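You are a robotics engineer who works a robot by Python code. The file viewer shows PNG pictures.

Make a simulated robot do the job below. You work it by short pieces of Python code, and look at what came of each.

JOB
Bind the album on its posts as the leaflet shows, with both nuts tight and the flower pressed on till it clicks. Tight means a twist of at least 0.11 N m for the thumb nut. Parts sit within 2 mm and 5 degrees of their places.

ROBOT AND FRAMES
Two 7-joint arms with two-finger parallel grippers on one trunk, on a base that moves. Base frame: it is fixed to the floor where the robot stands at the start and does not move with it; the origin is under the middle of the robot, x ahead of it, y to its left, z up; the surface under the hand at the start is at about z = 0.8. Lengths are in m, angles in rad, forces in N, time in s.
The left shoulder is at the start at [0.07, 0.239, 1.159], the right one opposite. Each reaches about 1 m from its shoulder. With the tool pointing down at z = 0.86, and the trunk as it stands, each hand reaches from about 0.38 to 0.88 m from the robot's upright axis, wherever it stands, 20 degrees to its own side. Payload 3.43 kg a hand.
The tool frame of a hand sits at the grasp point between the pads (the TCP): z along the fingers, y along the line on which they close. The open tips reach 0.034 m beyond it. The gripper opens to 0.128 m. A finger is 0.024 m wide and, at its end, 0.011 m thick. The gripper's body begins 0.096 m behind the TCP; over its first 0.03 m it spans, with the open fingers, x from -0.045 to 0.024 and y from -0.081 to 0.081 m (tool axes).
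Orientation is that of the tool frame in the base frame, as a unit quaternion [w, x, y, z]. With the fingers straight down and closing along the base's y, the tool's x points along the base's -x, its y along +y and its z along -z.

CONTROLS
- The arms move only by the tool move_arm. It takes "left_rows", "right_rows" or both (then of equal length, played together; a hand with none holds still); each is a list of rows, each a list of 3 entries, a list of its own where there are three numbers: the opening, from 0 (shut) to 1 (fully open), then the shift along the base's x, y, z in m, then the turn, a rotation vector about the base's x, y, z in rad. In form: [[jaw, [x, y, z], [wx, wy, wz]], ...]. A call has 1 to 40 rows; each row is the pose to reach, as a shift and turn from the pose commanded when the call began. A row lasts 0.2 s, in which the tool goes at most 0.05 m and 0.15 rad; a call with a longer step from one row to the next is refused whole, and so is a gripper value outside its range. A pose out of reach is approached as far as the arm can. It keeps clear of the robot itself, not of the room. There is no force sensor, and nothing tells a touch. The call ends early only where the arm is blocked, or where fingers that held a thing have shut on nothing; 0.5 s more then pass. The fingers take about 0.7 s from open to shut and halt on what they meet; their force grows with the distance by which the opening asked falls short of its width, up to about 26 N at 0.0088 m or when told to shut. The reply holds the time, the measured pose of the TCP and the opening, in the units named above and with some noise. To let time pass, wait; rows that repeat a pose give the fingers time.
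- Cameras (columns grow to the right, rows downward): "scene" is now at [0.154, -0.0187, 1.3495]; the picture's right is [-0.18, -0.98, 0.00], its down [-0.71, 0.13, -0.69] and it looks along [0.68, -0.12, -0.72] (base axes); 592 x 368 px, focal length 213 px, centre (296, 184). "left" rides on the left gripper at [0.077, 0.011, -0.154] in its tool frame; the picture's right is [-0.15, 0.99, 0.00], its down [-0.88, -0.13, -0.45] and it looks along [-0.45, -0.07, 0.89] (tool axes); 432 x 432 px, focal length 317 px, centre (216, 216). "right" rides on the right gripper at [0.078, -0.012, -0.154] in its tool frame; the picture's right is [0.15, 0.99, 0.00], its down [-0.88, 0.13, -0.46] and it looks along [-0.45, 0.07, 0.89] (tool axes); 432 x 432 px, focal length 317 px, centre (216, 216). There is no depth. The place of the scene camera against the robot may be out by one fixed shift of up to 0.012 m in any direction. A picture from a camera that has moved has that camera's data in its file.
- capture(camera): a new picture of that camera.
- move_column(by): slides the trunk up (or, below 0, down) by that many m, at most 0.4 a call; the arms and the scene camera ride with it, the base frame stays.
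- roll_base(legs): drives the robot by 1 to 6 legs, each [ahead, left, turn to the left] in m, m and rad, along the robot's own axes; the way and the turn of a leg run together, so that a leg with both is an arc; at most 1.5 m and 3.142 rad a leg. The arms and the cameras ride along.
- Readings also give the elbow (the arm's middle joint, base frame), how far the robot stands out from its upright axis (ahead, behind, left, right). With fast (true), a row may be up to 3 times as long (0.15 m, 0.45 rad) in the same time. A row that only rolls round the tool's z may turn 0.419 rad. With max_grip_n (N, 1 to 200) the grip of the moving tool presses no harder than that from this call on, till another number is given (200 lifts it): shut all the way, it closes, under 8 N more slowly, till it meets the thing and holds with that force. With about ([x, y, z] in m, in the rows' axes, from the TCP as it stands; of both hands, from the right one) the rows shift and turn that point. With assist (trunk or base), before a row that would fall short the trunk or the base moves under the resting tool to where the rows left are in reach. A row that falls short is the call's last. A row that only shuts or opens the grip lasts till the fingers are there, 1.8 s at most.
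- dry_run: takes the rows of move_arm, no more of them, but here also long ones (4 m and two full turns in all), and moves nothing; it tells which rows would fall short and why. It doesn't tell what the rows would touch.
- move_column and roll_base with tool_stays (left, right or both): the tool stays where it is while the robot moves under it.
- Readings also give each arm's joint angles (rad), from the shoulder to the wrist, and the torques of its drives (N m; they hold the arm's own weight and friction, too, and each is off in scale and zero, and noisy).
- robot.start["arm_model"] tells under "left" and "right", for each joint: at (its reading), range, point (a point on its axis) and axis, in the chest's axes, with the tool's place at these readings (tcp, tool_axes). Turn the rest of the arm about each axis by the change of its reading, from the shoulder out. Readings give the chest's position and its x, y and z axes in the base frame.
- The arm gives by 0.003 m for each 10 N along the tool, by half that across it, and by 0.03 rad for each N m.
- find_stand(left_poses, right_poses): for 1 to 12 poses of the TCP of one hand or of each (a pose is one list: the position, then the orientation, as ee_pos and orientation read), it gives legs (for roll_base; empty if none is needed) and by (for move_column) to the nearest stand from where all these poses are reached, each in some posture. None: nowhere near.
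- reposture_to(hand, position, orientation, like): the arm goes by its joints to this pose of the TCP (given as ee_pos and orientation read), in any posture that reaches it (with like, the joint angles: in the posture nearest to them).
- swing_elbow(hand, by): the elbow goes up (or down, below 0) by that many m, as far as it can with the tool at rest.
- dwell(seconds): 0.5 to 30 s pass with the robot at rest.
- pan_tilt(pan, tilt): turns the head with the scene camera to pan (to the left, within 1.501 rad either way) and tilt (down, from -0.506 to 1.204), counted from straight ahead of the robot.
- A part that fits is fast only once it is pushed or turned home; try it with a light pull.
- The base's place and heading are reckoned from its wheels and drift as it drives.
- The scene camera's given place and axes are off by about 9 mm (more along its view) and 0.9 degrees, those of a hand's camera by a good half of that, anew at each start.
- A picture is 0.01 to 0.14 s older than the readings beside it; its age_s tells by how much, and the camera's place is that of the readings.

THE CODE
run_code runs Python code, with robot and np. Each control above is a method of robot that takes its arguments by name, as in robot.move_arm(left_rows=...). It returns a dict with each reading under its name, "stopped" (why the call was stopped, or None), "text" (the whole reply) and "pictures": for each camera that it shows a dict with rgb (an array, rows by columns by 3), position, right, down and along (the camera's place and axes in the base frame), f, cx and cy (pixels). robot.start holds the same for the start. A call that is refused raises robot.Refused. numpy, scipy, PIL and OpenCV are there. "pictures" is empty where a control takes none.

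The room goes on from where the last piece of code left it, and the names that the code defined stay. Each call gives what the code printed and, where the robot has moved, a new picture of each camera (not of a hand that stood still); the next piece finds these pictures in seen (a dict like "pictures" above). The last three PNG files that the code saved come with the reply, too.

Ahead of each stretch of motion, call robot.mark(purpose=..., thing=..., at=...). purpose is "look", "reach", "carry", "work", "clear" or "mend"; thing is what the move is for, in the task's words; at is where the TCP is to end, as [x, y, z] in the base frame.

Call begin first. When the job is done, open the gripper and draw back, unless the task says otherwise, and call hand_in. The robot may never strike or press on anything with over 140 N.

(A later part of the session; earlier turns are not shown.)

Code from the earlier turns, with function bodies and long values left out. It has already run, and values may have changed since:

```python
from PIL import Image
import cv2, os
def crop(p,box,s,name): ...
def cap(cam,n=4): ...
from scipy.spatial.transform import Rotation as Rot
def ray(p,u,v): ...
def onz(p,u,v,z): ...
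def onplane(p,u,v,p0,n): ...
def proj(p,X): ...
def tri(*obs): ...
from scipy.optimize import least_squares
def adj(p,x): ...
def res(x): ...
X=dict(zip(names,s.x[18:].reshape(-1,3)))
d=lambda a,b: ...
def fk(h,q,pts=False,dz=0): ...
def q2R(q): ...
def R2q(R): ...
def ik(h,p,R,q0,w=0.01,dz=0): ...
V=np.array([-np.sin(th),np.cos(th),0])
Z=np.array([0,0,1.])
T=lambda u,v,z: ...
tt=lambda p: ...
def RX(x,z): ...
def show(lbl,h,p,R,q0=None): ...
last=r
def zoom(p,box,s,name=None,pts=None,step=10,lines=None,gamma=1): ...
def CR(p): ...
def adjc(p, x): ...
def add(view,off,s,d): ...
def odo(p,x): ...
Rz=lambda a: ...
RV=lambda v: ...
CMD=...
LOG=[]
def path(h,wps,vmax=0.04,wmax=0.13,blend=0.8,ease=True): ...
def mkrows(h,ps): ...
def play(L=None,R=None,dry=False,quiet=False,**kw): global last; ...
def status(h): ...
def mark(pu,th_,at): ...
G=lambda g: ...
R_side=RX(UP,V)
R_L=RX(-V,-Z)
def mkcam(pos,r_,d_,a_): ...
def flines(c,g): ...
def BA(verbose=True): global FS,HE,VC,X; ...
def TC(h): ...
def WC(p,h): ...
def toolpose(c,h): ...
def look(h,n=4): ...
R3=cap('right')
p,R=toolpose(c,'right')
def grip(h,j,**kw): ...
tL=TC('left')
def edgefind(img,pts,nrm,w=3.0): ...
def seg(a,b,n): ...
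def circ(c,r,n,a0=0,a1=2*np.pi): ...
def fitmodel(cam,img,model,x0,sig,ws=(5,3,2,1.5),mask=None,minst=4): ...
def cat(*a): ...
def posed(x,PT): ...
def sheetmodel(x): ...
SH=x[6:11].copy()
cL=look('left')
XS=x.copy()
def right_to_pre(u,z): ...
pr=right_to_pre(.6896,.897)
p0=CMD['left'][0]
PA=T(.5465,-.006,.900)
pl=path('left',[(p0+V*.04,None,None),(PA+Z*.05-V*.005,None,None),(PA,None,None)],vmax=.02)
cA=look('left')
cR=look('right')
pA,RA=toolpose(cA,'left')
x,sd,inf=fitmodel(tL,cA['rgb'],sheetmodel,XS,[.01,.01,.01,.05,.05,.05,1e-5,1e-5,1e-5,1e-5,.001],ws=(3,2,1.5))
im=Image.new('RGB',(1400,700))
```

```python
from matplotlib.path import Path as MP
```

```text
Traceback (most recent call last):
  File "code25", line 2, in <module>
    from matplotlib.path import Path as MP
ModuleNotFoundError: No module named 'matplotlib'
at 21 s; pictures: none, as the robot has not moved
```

```python
def mkedge(c,a,b,z,w=2):
    a=np.array(a,float);b=np.array(b,float);L_=np.linalg.norm(b-a);t=(b-a)/L_;n=np.array([-t[1],t[0]]);N=max(5,int(L_/1.5))
    s=np.linspace(0,L_,N);e,st=edgefind(c['rgb'].astype(float),a+s[:,None]*t,np.tile(n,(N,1)),w);ok=st>2;d=(e-a)@n
    k=least_squares(lambda k:(k[0]+k[1]*s/L_-d)[ok],[np.median(d[ok]),0],loss='soft_l1',f_scale=.2).x
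    return np.array([onz(c,*(a+n*k[0]),z),onz(c,*(b+n*k.sum()),z)])
def handmask(gap,xs=None,polys=()):
    m=np.ones((432,432),np.uint8)
    cv2.fillPoly(m,[np.int32([[0,330],[432,282],[432,432],[0,432]])],0)
    def blk(P_): cv2.fillConvexPoly(m,cv2.convexHull(np.int32(np.round(proj(tL,np.array(P_))))),0)
    for s in(1,-1):
        blk([[a,s*(gap/2+b),z] for a in(-.012,.012) for b in(0,.013) for z in(0,.034)])
        blk([[a,s*(gap/2+b),z] for a in(-.012,.012) for b in(0,.02) for z in(-.09,.002)])
    if xs is not None:
        W,Ls,e=xs[6:9];blk(posed(xs,(np.array([[a,b,0] for a in(-e,Ls-e+.02) for b in(-W/2,W/2)]),np.zeros((4,3))))[0])
    for P_ in polys: blk(P_)
    m=cv2.erode(m,np.ones((5,5),np.uint8))
    return lambda uv:m[np.clip(uv[:,1].astype(int),0,431),np.clip(uv[:,0].astype(int),0,431)]>0
EDG=[mkedge(cA,*a) for a in[((309.3,20),(310.9,102),.8295),((314.5,109),(315,155),.839),((108,56),(128.3,130),.8295),((127.6,138),(139.5,179),.839),((80,202.8),(109,194.6),.8165),((78,207),(88.5,227),.8165),((343.8,10),(341.5,120),.799),((204,259.3),(273,250.4),.839),((287,242.4),(312,239.3),.8295),((166,258.3),(186,255.8),.8295),((313.5,213),(313.6,237),.8295),((112,196.5),(116.7,206),.8165)]]
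for e in EDG: print(tt(e).ravel())
POST=np.array([onz(cA,192.4,255.8,.8635),onz(cA,281.9,244.6,.8635)]);print(tt(POST),np.linalg.norm(POST[0]-POST[1]))
def localize(c,mask,name=None,ws=(4,2.5,1.5)):
    p,R=toolpose(c,'left');PT=cat(*[seg(e[0],e[1],max(6,int(np.linalg.norm(e[1]-e[0])/.002))) for e in EDG])
    def model(x):
        R2_=RV(x[3:])@R;return (PT[0]-p-x[:3])@R2_,PT[1]@R2_
    x,sd,inf=fitmodel(tL,c['rgb'],model,np.zeros(6),[.0012]*3+[.0017]*3,ws=ws,mask=mask,minst=2.5)
    print('loc',tt(p+x[:3]),'d',(1e3*x).round(1),'sd',(1e3*sd[:3]).round(2),round(inf['med'],2),inf['n'])
    if name: zoom(c,(40,0,380,320),3.5,name,pts=inf['e'],step=20)
    return p+x[:3],RV(x[3:])@R
def holeerr(p,R,xs,th_=.002):
    H=posed(xs,(np.array([[0,-xs[9]/2,th_/2],[0,xs[9]/2,th_/2]]),np.zeros((2,3))))[0]@R.T+p
    d=tt(POST-H);yaw=(d[0,1]-d[1,1])/.064;print('post-hole mm',(1e3*d).round(2).tolist(),'yaw',round(yaw,4));return d.mean(0),yaw
XS=x.copy();XS[10]=.0033
p,R=localize(cA,handmask(.0975,XS));d,yaw=holeerr(p,R,XS)
PB=CMD['left'][0]+T(d[0],d[1],-.002)
mark('carry','blue page',PB)
play(L=path('left',[(PB,Rz(yaw)@CMD['left'][1],None)],vmax=.012))
cB=look('left');p,R=localize(cB,handmask(.0975,XS),'a.png');d,yaw=holeerr(p,R,XS)
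def holezoom(c,xs,name,p=None,R=None):
    H=proj(tL,posed(xs,(np.array([[0,-xs[9]/2,0],[0,xs[9]/2,0]]),np.zeros((2,3))))[0]).round()
    pts=None if p is None else proj(tL,(POST-p)@R)
    im=Image.new('RGB',(1200,600))
    for i,h in enumerate(H): im.paste(zoom(c,(h[0]-20,h[1]-16,h[0]+20,h[1]+24),15,step=5,gamma=.7,pts=pts),(600*i,0))
    im.save(name)
holezoom(cB,XS,'b.png',p,R)
```

```text
numpy/_core/fromnumeric.py:3860: RuntimeWarning: Mean of empty slice.
  return _methods._mean(a, axis=axis, dtype=dtype,
numpy/_core/_methods.py:144: RuntimeWarning: invalid value encountered in scalar divide
  ret = ret.dtype.type(ret / rcount)
Traceback (most recent call last):
  File "code26", line 19, in <module>
    EDG=[mkedge(cA,*a) for a in[((309.3,20),(310.9,102),.8295),((314.5,109),(315,155),.839),((108,56),(128.3,130),.8295),((127.6,138),(139.5,179),.839),((80,202.8),(109,194.6),.8165),((78,207),(88.5,227),.8165),((343.8,10),(341.5,120),.799),((204,259.3),(273,250.4),.839),((287,242.4),(312,239.3),.8295),((166,258.3),(186,255.8),.8295),((313.5,213),(313.6,237),.8295),((112,196.5),(116.7,206),.8165)]]
         ~~~~~~^^^^^^^
  File "code26", line 5, in mkedge
    k=least_squares(lambda k:(k[0]+k[1]*s/L_-d)[ok],[np.median(d[ok]),0],loss='soft_l1',f_scale=.2).x
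      ~~~~~~~~~~~~~^^^^^^^^^^^^^^^^^^^^^^^^^^^^^^^^^^^^^^^^^^^^^^^^^^^^^^^^^^^^^^^^^^^^^^^^^^^^^^^^
ValueError: Initial guess is outside of provided bounds
at 21 s; pictures: none, as the robot has not moved
```

```python
EDG=[]
for a in[((309.3,20),(310.9,102),.8295),((314.5,109),(315,155),.839),((108,56),(128.3,130),.8295),((127.6,138),(139.5,179),.839),((80,202.8),(109,194.6),.8165),((78,207),(88.5,227),.8165),((343.8,10),(341.5,120),.799),((204,259.3),(273,250.4),.839),((287,242.4),(312,239.3),.8295),((166,258.3),(186,255.8),.8295),((313.5,213),(313.6,237),.8295),((112,196.5),(116.7,206),.8165)]:
    try: EDG.append(mkedge(cA,*a));print(tt(EDG[-1]).ravel())
    except Exception as ex: print('skip',a)
POST=np.array([onz(cA,192.4,255.8,.8635),onz(cA,281.9,244.6,.8635)]);print(tt(POST),np.linalg.norm(POST[0]-POST[1]))
def localize(c,mask,name=None,ws=(4,2.5,1.5)):
    p,R=toolpose(c,'left');PT=cat(*[seg(e[0],e[1],max(6,int(np.linalg.norm(e[1]-e[0])/.002))) for e in EDG])
    def model(x):
        R2_=RV(x[3:])@R;return (PT[0]-p-x[:3])@R2_,PT[1]@R2_
    x,sd,inf=fitmodel(tL,c['rgb'],model,np.zeros(6),[.0012]*3+[.0017]*3,ws=ws,mask=mask,minst=2.5)
    print('loc',tt(p+x[:3]),'d',(1e3*x).round(1),'sd',(1e3*sd[:3]).round(2),round(inf['med'],2),inf['n'])
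    if name: zoom(c,(40,0,380,320),3.5,name,pts=inf['e'],step=20)
    return p+x[:3],RV(x[3:])@R
def holeerr(p,R,xs,th_=.002):
    H=posed(xs,(np.array([[0,-xs[9]/2,th_/2],[0,xs[9]/2,th_/2]]),np.zeros((2,3))))[0]@R.T+p
    d=tt(POST-H);yaw=(d[0,1]-d[1,1])/.064;print('post-hole mm',(1e3*d).round(2).tolist(),'yaw',round(yaw,4));return d.mean(0),yaw
def holezoom(c,xs,name,p=None,R=None):
    H=proj(tL,posed(xs,(np.array([[0,-xs[9]/2,0],[0,xs[9]/2,0]]),np.zeros((2,3))))[0]).round()
    pts=None if p is None else proj(tL,(POST-p)@R)
    im=Image.new('RGB',(1200,600))
    for i,h in enumerate(H): im.paste(zoom(c,(h[0]-20,h[1]-16,h[0]+20,h[1]+24),15,step=5,gamma=.7,pts=pts),(600*i,0))
    im.save(name)
XS=x.copy();XS[10]=.0033
p,R=localize(cA,handmask(.0975,XS),'a.png');d,yaw=holeerr(p,R,XS)
```

```text
[ 0.4812 -0.0915  0.8295  0.4812 -0.0439  0.8295]
[ 0.4817 -0.0408  0.839   0.482  -0.01    0.839 ]
skip ((108, 56), (128.3, 130), 0.8295)
[ 0.6076 -0.0419  0.839   0.6074 -0.0121  0.839 ]
[0.6676 0.0071 0.8165 0.6418 0.0042 0.8165]
[0.6712 0.011  0.8165 0.6689 0.0305 0.8165]
[ 0.4497 -0.0947  0.799   0.4502 -0.0214  0.799 ]
[0.5733 0.0637 0.839  0.517  0.0642 0.839 ]
[0.504  0.0649 0.8295 0.4835 0.0649 0.8295]
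[0.6065 0.0643 0.8295 0.5892 0.0643 0.8295]
[0.4813 0.0402 0.8295 0.4818 0.0624 0.8295]
[0.6402 0.0063 0.8165 0.6391 0.0151 0.8165]
[[0.577  0.0426 0.8635]
 [0.5129 0.0433 0.8635]] 0.06411521027040139
loc [ 0.5441 -0.0053  0.8999] d [-0.  -0.  -0.   0.6 -0.1  0. ] sd [0.08 0.14 0.08] 0.15 166
post-hole mm [[1.21, 19.71, -8.52], [0.95, 20.41, -8.75]] yaw -0.011
at 21 s; pictures: a.png
```

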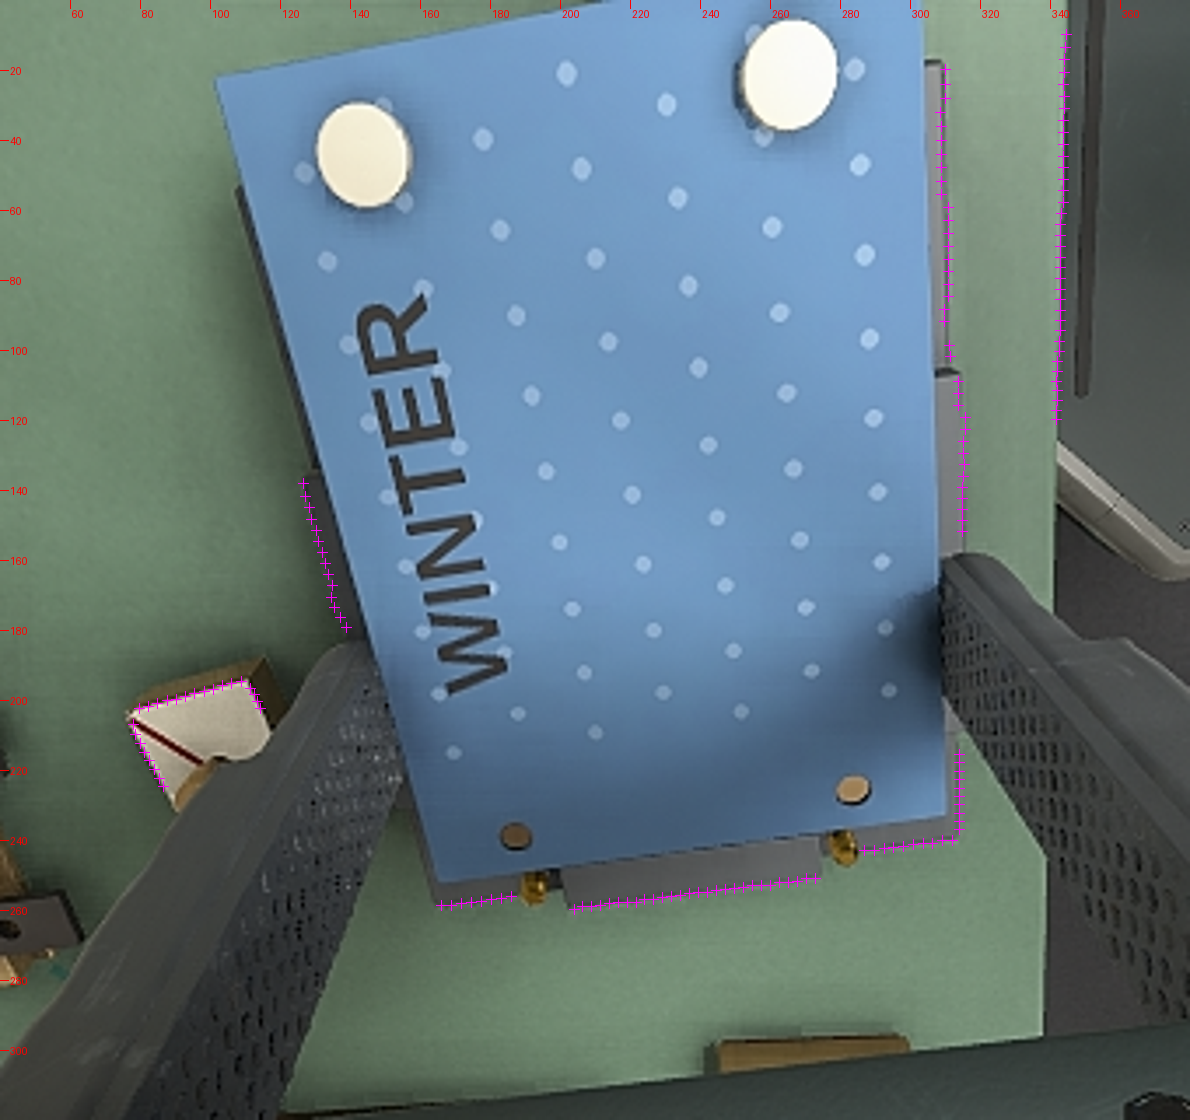

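```python
PB=CMD['left'][0]+T(d[0],d[1],-.0025)
mark('carry','blue page',PB)
play(L=path('left',[(PB,Rz(-.006)@CMD['left'][1],None)],vmax=.012))
cB=look('left');p,R=localize(cB,handmask(.0975,XS),'a.png');d,yaw=holeerr(p,R,XS)
holezoom(cB,XS,'b.png',p,R)
```

```text
left t 22.4 uvz [0.545  0.0137 0.8971] err mm [-2.6 -0.4 -0.4] rot [0.001 0.002 0.002] fk [-5.5  0.6  3. ] gap 0.0974 q [1.747, 0.393, -1.85, 2.07, -1.531, 1.307, 0.08] cz 1.1573
loc [0.5457 0.0141 0.8974] d [ 0.8 -0.   0.3 -1.6 -1.1 -1.2] sd [0.11 0.17 0.1 ] 0.21 103
post-hole mm [[-0.46, 0.31, -6.03], [-0.72, 0.98, -6.15]] yaw -0.0104
at 22 s; pictures: scene, left, a.png, b.png
```

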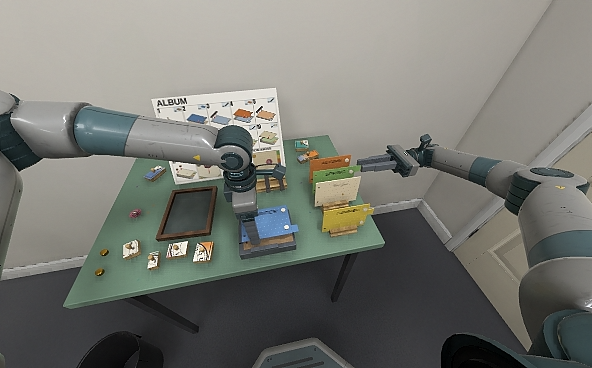

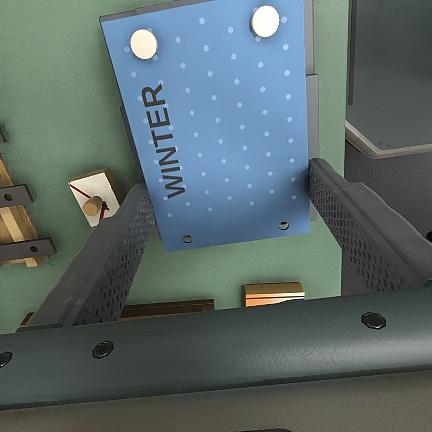

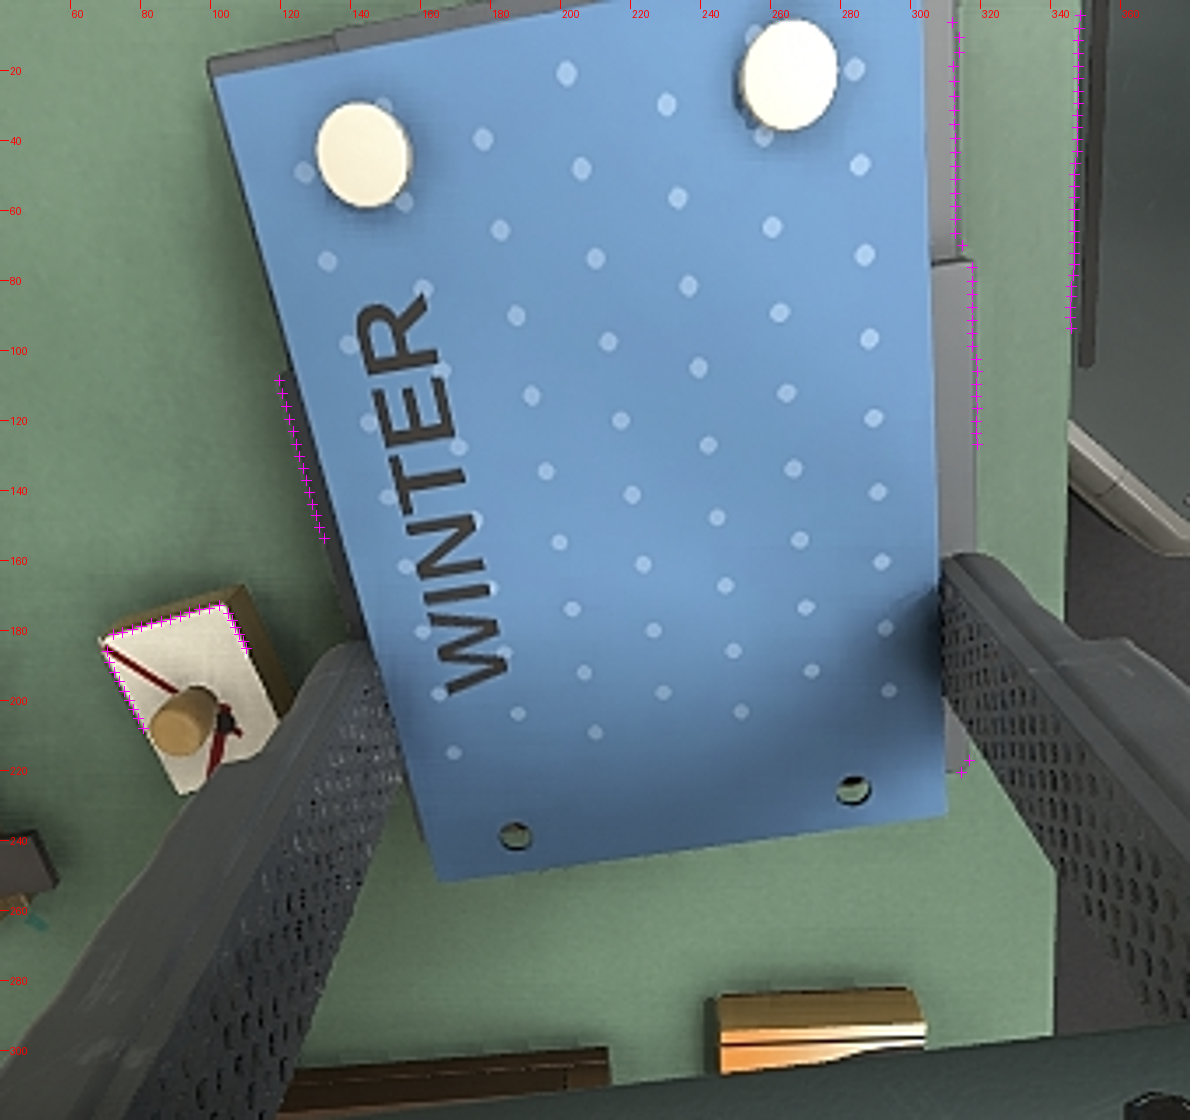

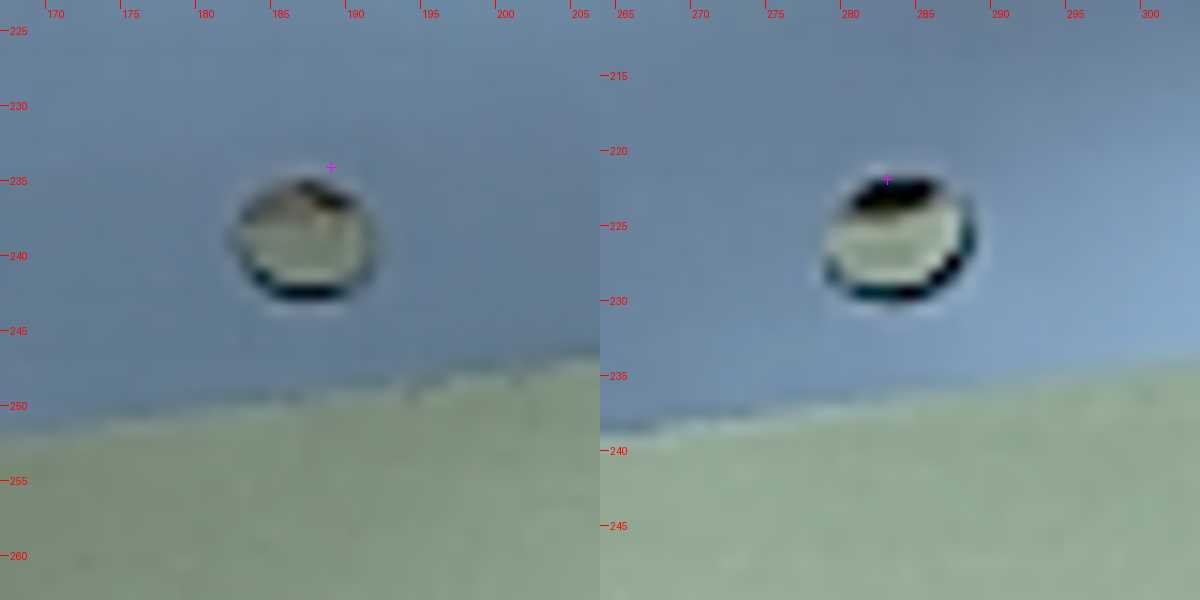

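```python
f_=lambda x,y:(40+x/3.5,y/3.5)
for a in[(f_(212,60),f_(328,35),.8295),(f_(232,616),f_(277,718),.8165),(f_(128,692),f_(176,788),.8165),(f_(724,1035),f_(920,1022),.8165),(f_(940,262.5),f_(970,260),.839),(f_(975,400),f_(976,545),.839)]:
    try: EDG.append(mkedge(cB,*a));print(tt(EDG[-1]).ravel())
    except Exception as ex: print('skip',a)
def camfrom(p,R,c,h='left'):
    t=TC(h);q=dict(c);q['position']=p+R@t['position']
    for k in['right','down','along']: q[k]=R@t[k]
    return q
cB2=camfrom(p,R,cB);EDG=EDG[:11]
for a in[(f_(212,60),f_(328,35),.8295),(f_(232,616),f_(277,718),.8165),(f_(128,692),f_(176,788),.8165),(f_(724,1035),f_(920,1022),.8165),(f_(940,262.5),f_(970,260),.839),(f_(975,400),f_(976,545),.839)]:
    try: EDG.append(mkedge(cB2,*a))
    except Exception as ex: print('skip',a)
p0=CMD['left'][0];PC=p0+T(-.0006,.0005,-.011)
mark('carry','blue page',PC)
play(L=path('left',[(p0+T(-.0006,.0005,-.002),None,None),(PC,None,None)],vmax=.004))
def sheetfit(c,xs,ws=(4,2,1.5)):
    x,sd,inf=fitmodel(tL,c['rgb'],lambda x:tuple(a[:-40] for a in sheetmodel(x)),xs,[.01,.01,.01,.05,.05,.05,1e-5,1e-5,1e-5,1e-5,1e-5],ws=ws)
    print('sheet',x[:6],round(inf['med'],2),inf['n']);return x,inf
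cC=look('left');x,inf=sheetfit(cC,XS);p,R=localize(cC,handmask(.0975,XS),'a.png');d,yaw=holeerr(p,R,x)
holezoom(cC,XS,'b.png',p,R)
```

```text
[ 0.6053 -0.0939  0.8295  0.5849 -0.0938  0.8295]
[0.6386 0.007  0.8165 0.6361 0.0328 0.8165]
[0.6689 0.0213 0.8165 0.6658 0.047  0.8165]
[0.5442 0.1419 0.8165 0.4918 0.1478 0.8165]
[ 0.4865 -0.0423  0.839   0.4814 -0.042   0.839 ]
[ 0.4806 -0.0183  0.839   0.4809  0.0093  0.839 ]
left t 23.9 uvz [0.5447 0.0142 0.8861] err mm [-2.3 -0.3 -0.4] rot [ 0.002 -0.004  0.003] fk [-5.1  2.   3.4] gap 0.0976 q [1.74, 0.391, -1.873, 2.072, -1.552, 1.29, 0.087] cz 1.1593
sheet [-0.0243 -0.0012  0.0201 -0.1103 -0.15   -0.0116] 0.18 122
loc [0.5452 0.0157 0.8881] d [ 0.1  0.5 -0.5 -2.6 -2.  -0.5] sd [0.07 0.08 0.06] 0.15 143
post-hole mm [[-1.28, 2.04, -0.15], [-1.88, 3.72, -6.7]] yaw -0.0264
at 24 s; pictures: scene, left, a.png, b.png
```

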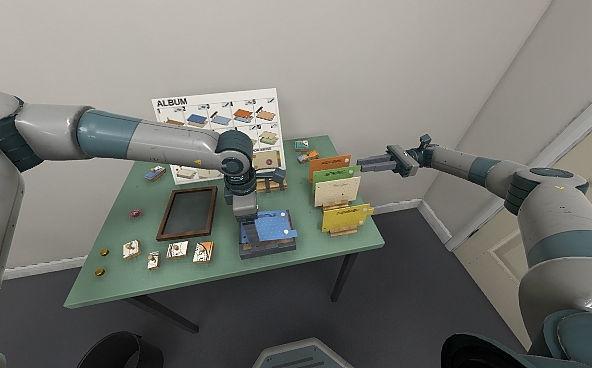

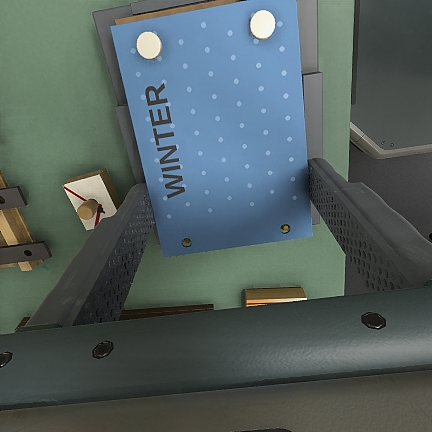

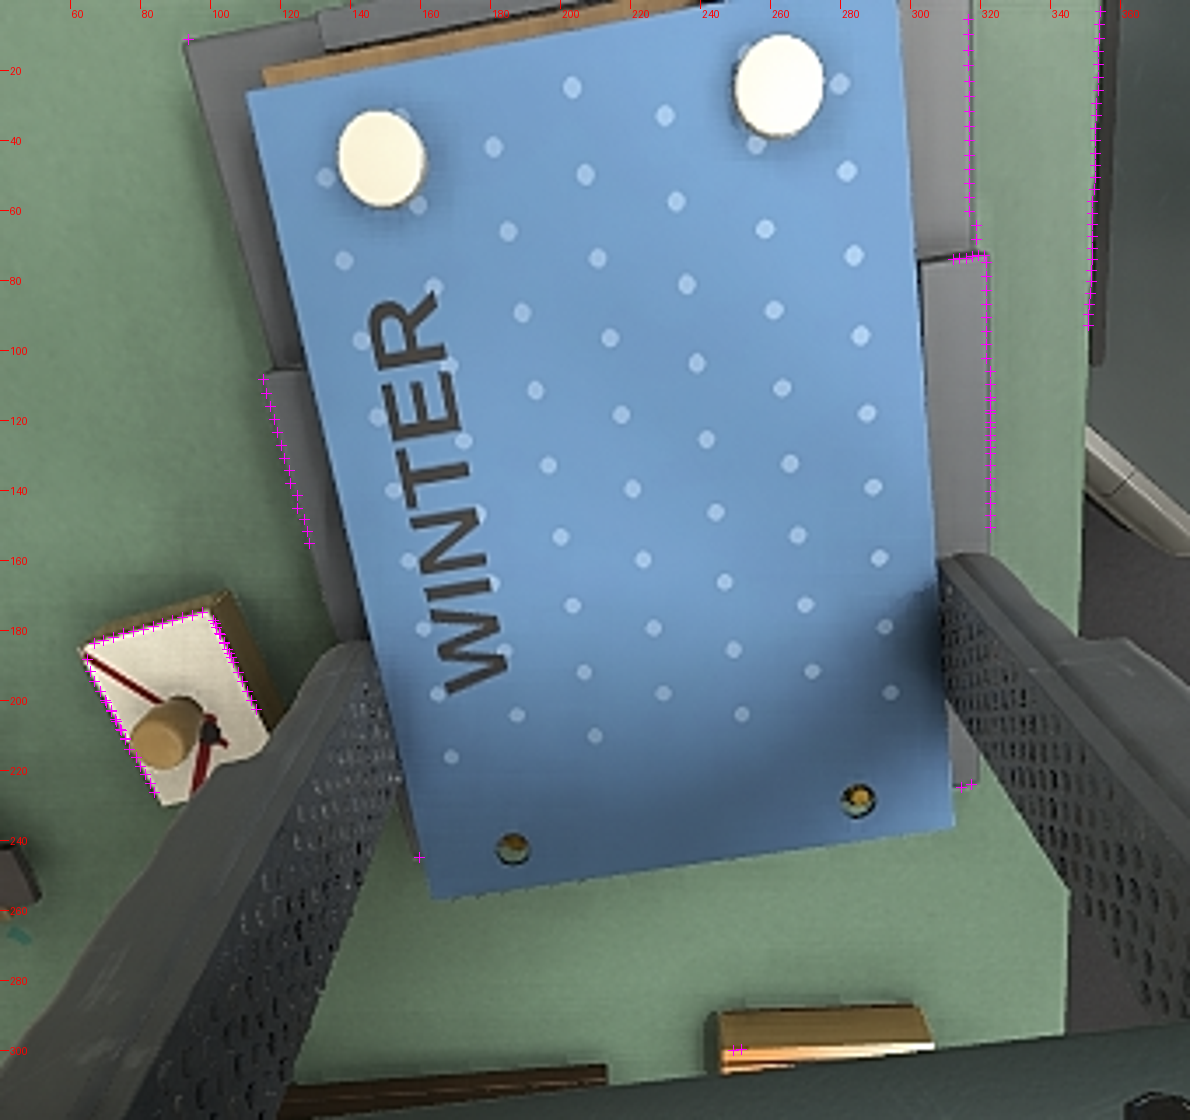

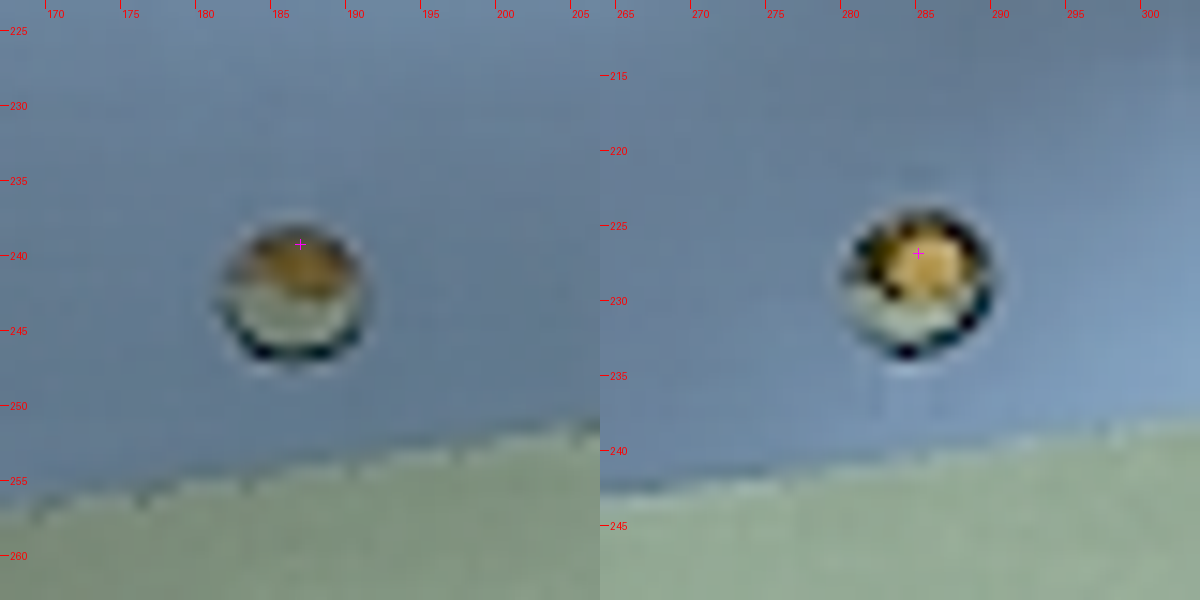

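```python
x0=XS.copy();x0[4]=-.13;x0[2]=.0228
x,sd,inf=fitmodel(tL,cC['rgb'],sheetmodel,x0,[.01,.01,.01,.05,.1,.05,1e-5,1e-5,1e-5,1e-5,1e-5],ws=(5,3,2,1.5))
print(x,sd[:6],inf['med'],inf['n']);d,yaw=holeerr(p,R,x)
zoom(cC,(80,0,350,280),4,'a.png',pts=inf['uv'])
print(tt(Rot.from_matrix(R@R_L.T).as_rotvec()))
for r_,_ in LOG[-3:]: print(r_['left_joint torques'],r_['chest position'],r_['chest axes'][2])
```

```text
[-0.0277  0.0002  0.0215  0.0123 -0.1492 -0.0025  0.0976  0.1356  0.0079  0.0639  0.0033] [0.0001 0.     0.0001 0.0021 0.0016 0.0005] 0.11247230608108694 188
post-hole mm [[-0.1, -0.78, -2.58], [-0.37, -0.24, -1.39]] yaw -0.0085
[-0.0017 -0.0062 -0.0035]
[21.86, -2.16, 7.71, 0.8, -0.02, 0.33, -0.25] [0.0574, -0.0433, 1.1573] [0.0038, -0.0023, 1.0]
[21.67, -1.71, 7.38, 0.94, 0.0, 0.53, -0.24] [0.0576, -0.0432, 1.1573] [0.0039, -0.0022, 1.0]
[20.04, -1.74, 5.62, 1.4, 0.01, 0.44, -0.23] [0.0569, -0.0441, 1.1593] [0.0033, -0.0023, 1.0]
at 24 s; pictures: a.png
```

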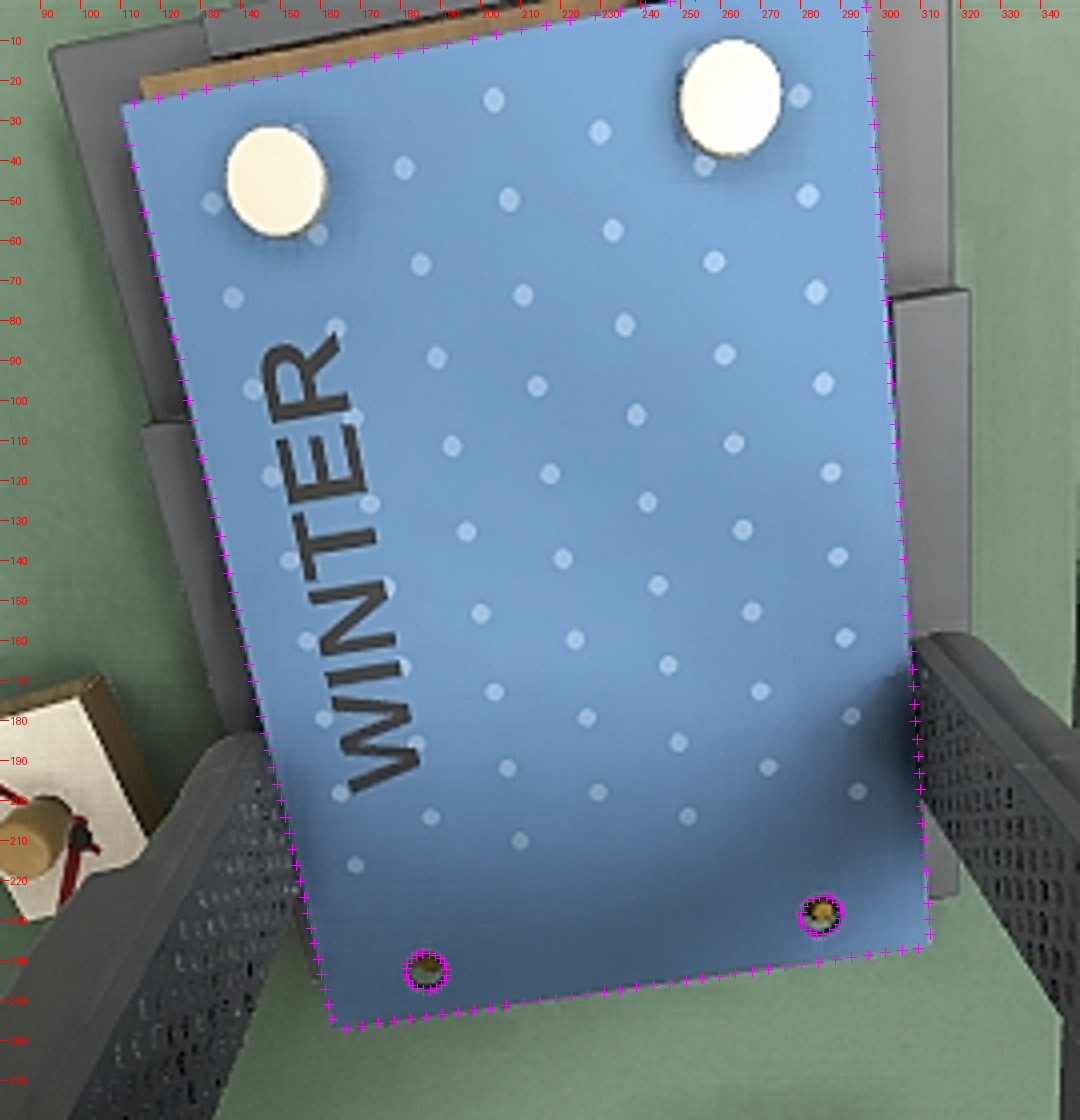

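```python
XS=x.copy()
def sheetfit(c,xs,ws=(5,3,2,1.5),holes=False):
    best=None
    for dth in(0,-.05,.05,-.12,.12):
        x0=xs.copy();x0[4]+=dth;x0[2]-=dth*xs[0]
        x,sd,inf=fitmodel(tL,c['rgb'],(sheetmodel if holes else lambda x:tuple(a[:-40] for a in sheetmodel(x))),x0,[.005,.002,.005,.05,.1,.02,1e-5,1e-5,1e-5,1e-5,1e-5],ws=ws)
        sc=inf['n']-100*inf['med']
        if best is None or sc>best[0]: best=(sc,x,inf)
    _,x,inf=best;print('sheet',x[:6],round(inf['med'],2),inf['n']);return x,inf
def check(gap=.0975):
    global XS,p,R,d,yaw,cC
    cC=look('left');XS,inf=sheetfit(cC,XS);p,R=localize(cC,handmask(gap,XS));d,yaw=holeerr(p,R,XS);holezoom(cC,XS,'b.png',p,R);print('tq',last['left_joint torques'],tt(Rot.from_matrix(R@R_L.T).as_rotvec()))
PC=CMD['left'][0]+T(-.0002,-.0013,0)
mark('mend','blue page',PC)
play(L=path('left',[(PC,None,None)],vmax=.004));check()
```

```text
left t 25.0 uvz [0.545  0.0138 0.8864] err mm [-1.8  0.5 -0.1] rot [-0.     0.003  0.005] fk [-5.3  2.   2.9] gap 0.0974 q [1.737, 0.389, -1.871, 2.068, -1.548, 1.29, 0.086] cz 1.1586
sheet [-0.0276  0.0002  0.0214  0.0147 -0.1564 -0.0021] 0.11 155
loc [0.5455 0.0143 0.8875] d [ 0.8 -0.1 -0.5 -1.3 -0.9 -1.5] sd [0.07 0.1  0.06] 0.13 142
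post-hole mm [[-0.21, 0.57, -2.02], [-0.47, 1.12, -1.13]] yaw -0.0087
tq [22.49, -2.21, 7.65, 1.06, 0.06, 0.31, -0.19] [-0.0011  0.0009 -0.0027]
at 25 s; pictures: scene, b.png
```

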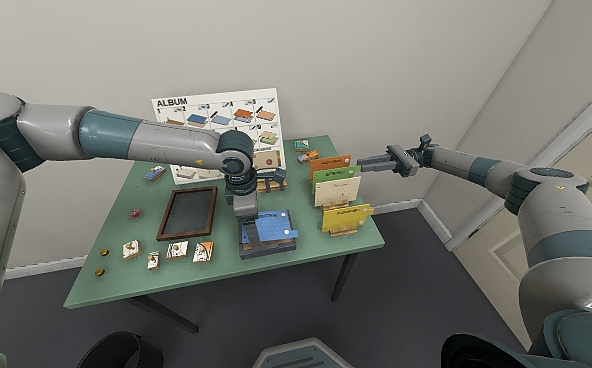

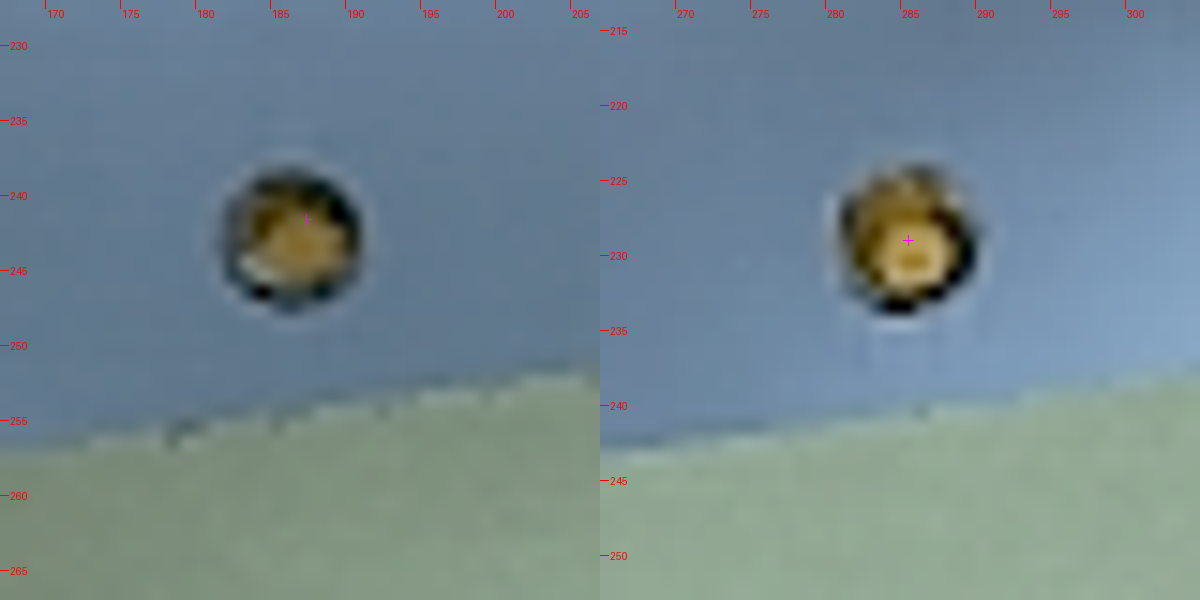

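```python
c2=camfrom(p,R,cC)
q=proj(c2,np.array([T(.592,-.0877,.832),T(.54,-.0875,.832)]));e=mkedge(c2,q[0],q[1],.832);print(tt(e))
zoom(cC,(85,0,245,50),8,'a.png',pts=proj(c2,e))
# back cover and posts in the earlier, nearly top-down view
def covermodel(x):
    W,Ls=x[6:8]
    return posed(x,cat(seg([.002,-W/2,0],[Ls-.002,-W/2,0],40),seg([.002,W/2,0],[Ls-.002,W/2,0],40),seg([0,-W/2+.002,0],[0,W/2-.002,0],36),seg([Ls,-W/2+.002,0],[Ls,W/2-.002,0],30)))
for k in['L1','L2']:
    c=VC[k]
    def m_(x):
        P_,T_=covermodel(x);return P_@R_L.T+T(.5446,.0517,.832),T_@R_L.T
    x_,sd,inf=fitmodel(c,c['rgb'],m_,[0,0,0,0,0,0,.1013,.1395],[.003,.003,1e-5,1e-4,1e-4,.02,.003,.003],ws=(1.5,1.2));print(k,x_,inf['med'])
c=VC['L1'];zoom(c,(145,65,200,160),12,'b.png',step=5,pts=[proj(c,T(u,.0418,z)) for u in(.5768,.5129) for z in(.832,.866)])
for cc,qs in((cA,[(192.6,256),(282,245)]),(c2,[(187.2,243.2),(285.7,230.1)])):
    for z in(.864,.866,.868): print(z,[tt(onz(cc,*q,z))[:2] for q in qs])
c=WC(R3,'right');print([tt(onplane(c,*q,T(0,.0418,0),V)) for q in[(175.4,106.6),(175.3,128.3),(216.5,110.4),(215.3,131.5)]])
```

```text
[[ 0.592  -0.0874  0.832 ]
 [ 0.54   -0.0873  0.832 ]]
L1 [ 0.0004 -0.0001  0.     -0.     -0.      0.0024  0.1016  0.1388] 0.12977843185965593
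L2 [-0.     -0.      0.     -0.      0.      0.0034  0.101   0.1391] 0.11113968961109826
0.864 [array([0.5768, 0.0425]), array([0.513 , 0.0433])]
0.866 [array([0.5764, 0.0412]), array([0.5132, 0.042 ])]
0.868 [array([0.576 , 0.0399]), array([0.5135, 0.0406])]
0.864 [array([0.5773, 0.0435]), array([0.513 , 0.0438])]
0.866 [array([0.5769, 0.0423]), array([0.5133, 0.0426])]
0.868 [array([0.5765, 0.0411]), array([0.5136, 0.0414])]
[array([0.5123, 0.0418, 0.8661]), array([0.5125, 0.0418, 0.8329]), array([0.5763, 0.0418, 0.865 ]), array([0.5767, 0.0418, 0.8324])]
at 25 s; pictures: a.png, b.png
```

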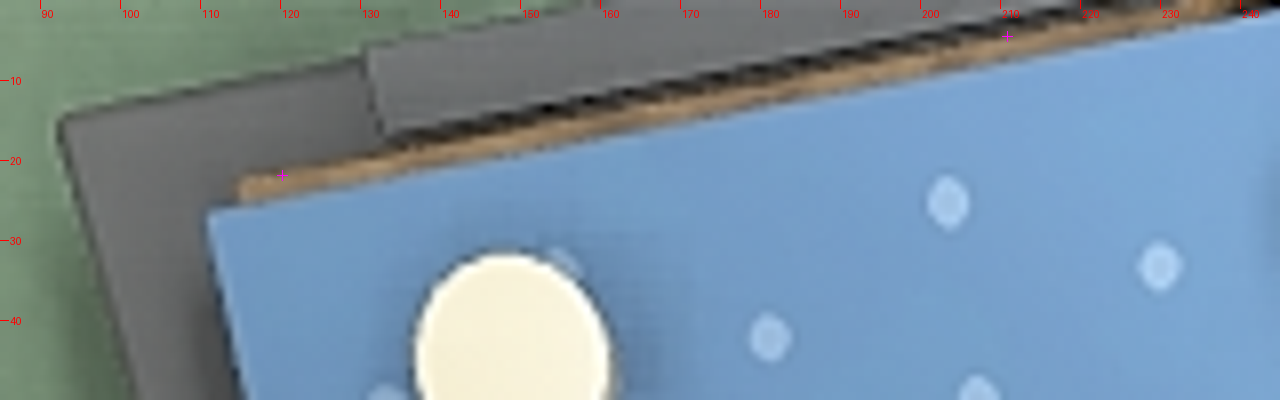

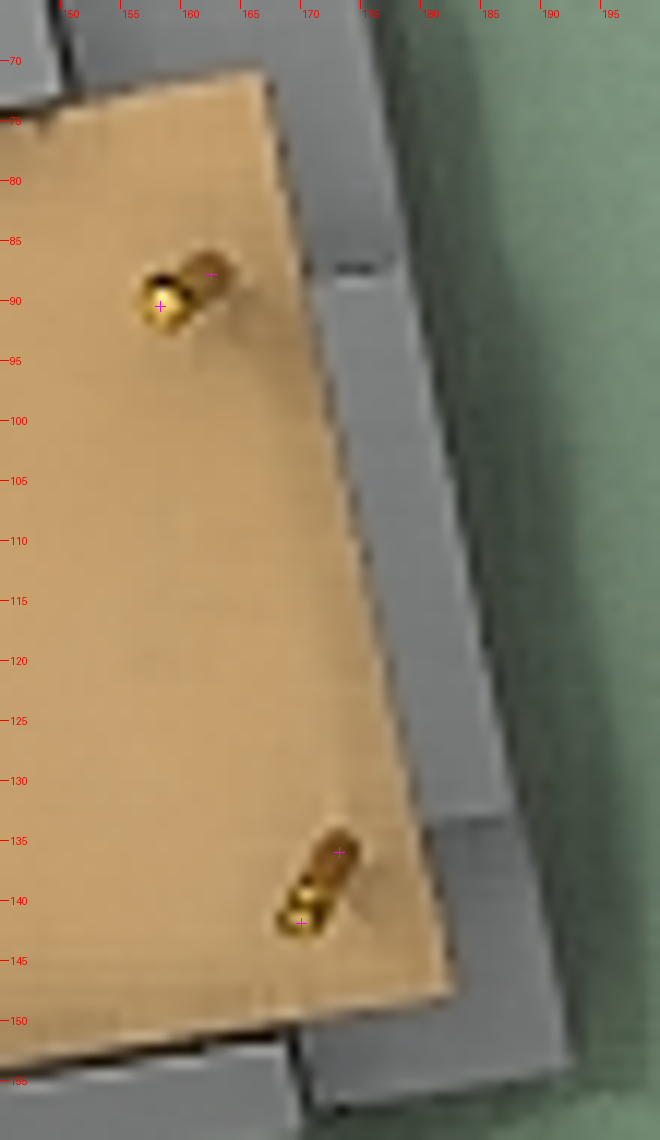

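```python
POST=np.array([T(.5768,.0418,.866),T(.5130,.0421,.866)])
PC=CMD['left'][0]+T(-.0003,-.0002,-.006)
mark('carry','blue page',PC-Z*.006)
play(L=path('left',[(PC,None,None)],vmax=.004));check()
```

```text
left t 26.7 uvz [0.5455 0.0123 0.8807] err mm [-1.  -0.7  0.2] rot [0.    0.    0.005] fk [-4.7  1.9  3.5] gap 0.0974 q [1.728, 0.387, -1.876, 2.066, -1.56, 1.286, 0.089] cz 1.1586
sheet [-0.0276  0.0003  0.021   0.0154 -0.1591 -0.0021] 0.18 155
loc [0.5454 0.0139 0.8816] d [-0.3  0.8  0.7 -3.2 -2.2 -1.6] sd [0.07 0.08 0.06] 0.21 143
post-hole mm [[-0.44, 0.3, 5.88], [-0.4, 0.44, 7.03]] yaw -0.0022
tq [21.5, -1.98, 7.17, 1.87, -0.11, 0.35, -0.19] [-0.003  -0.0026 -0.0034]
at 27 s; pictures: scene, left, b.png
```

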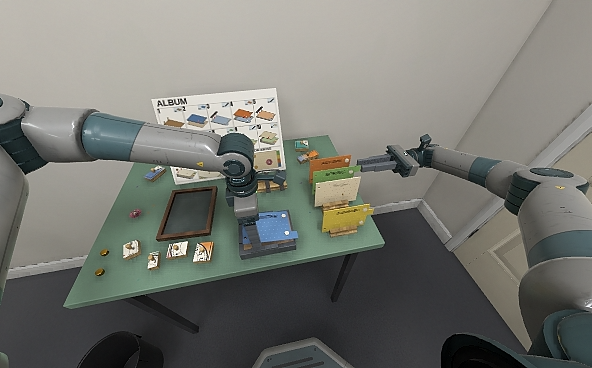

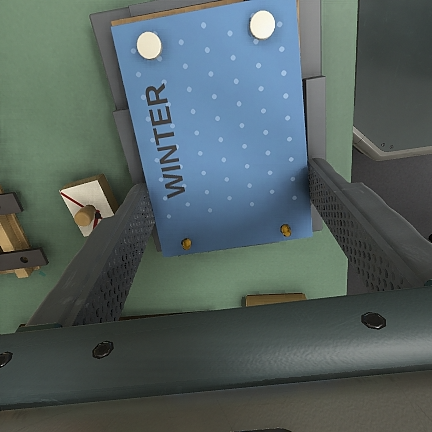

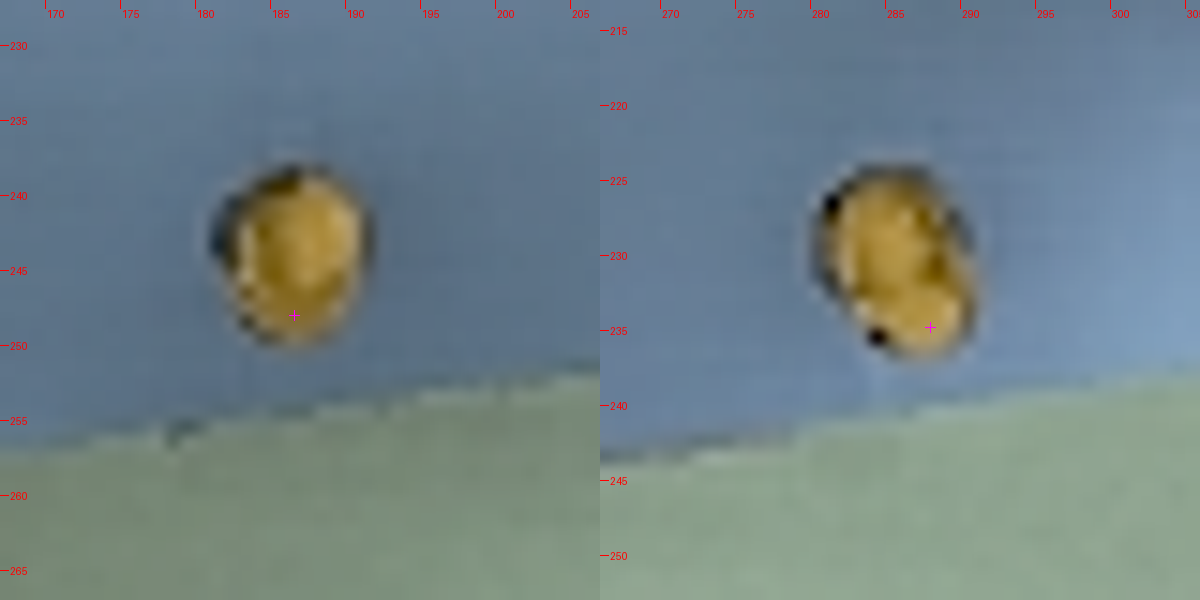

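```python
PC=CMD['left'][0]+T(-.0003,0,-.0055)
play(L=path('left',[(PC,None,None)],vmax=.004))
mark('clear','blue page',PC)
grip('left',G(.108))
cC=look('left');zoom(cC,(40,0,380,320),3.5,'a.png',step=20)
p,R=localize(cC,handmask(.108));c2=camfrom(p,R,cC)
def placed(c2,z,dims=None):
    def m_(x):
        P_,T_=[a[:-40] for a in sheetmodel(x)];return P_@R_L.T+T(.5449,.042,z),T_@R_L.T
    x_,sd,inf=fitmodel(c2,c2['rgb'],m_,np.r_[np.zeros(6),SH if dims is None else dims],[.002,.002,.004,.03,.05,.02]+[1e-5]*5,ws=(3,2,1.5));print('placed',x_[:6],round(inf['med'],2),inf['n']);return inf
inf=placed(c2,.834)
```

```text
left t 27.7 uvz [0.5452 0.0145 0.8747] err mm [-1.   1.5 -0.3] rot [-0.006 -0.001  0.006] fk [-5.2  2.4  3.2] gap 0.0975 q [1.717, 0.391, -1.88, 2.07, -1.576, 1.278, 0.094] cz 1.1586
left t 28.2 uvz [0.5448 0.0135 0.8735] err mm [-1.3  0.5 -1.5] rot [-0.005  0.004 -0.004] fk [-4.8  2.7  2.5] gap 0.1086 q [1.716, 0.391, -1.881, 2.068, -1.576, 1.278, 0.084] cz 1.1586
loc [0.5442 0.0155 0.8747] d [ 0.1  0.2  0.1 -2.4 -3.5 -0.8] sd [0.06 0.06 0.05] 0.17 192
placed [-0.0009 -0.0003 -0.0008 -0.0043  0.0386  0.0019] 0.2 141
at 28 s; pictures: scene, left, a.png
```

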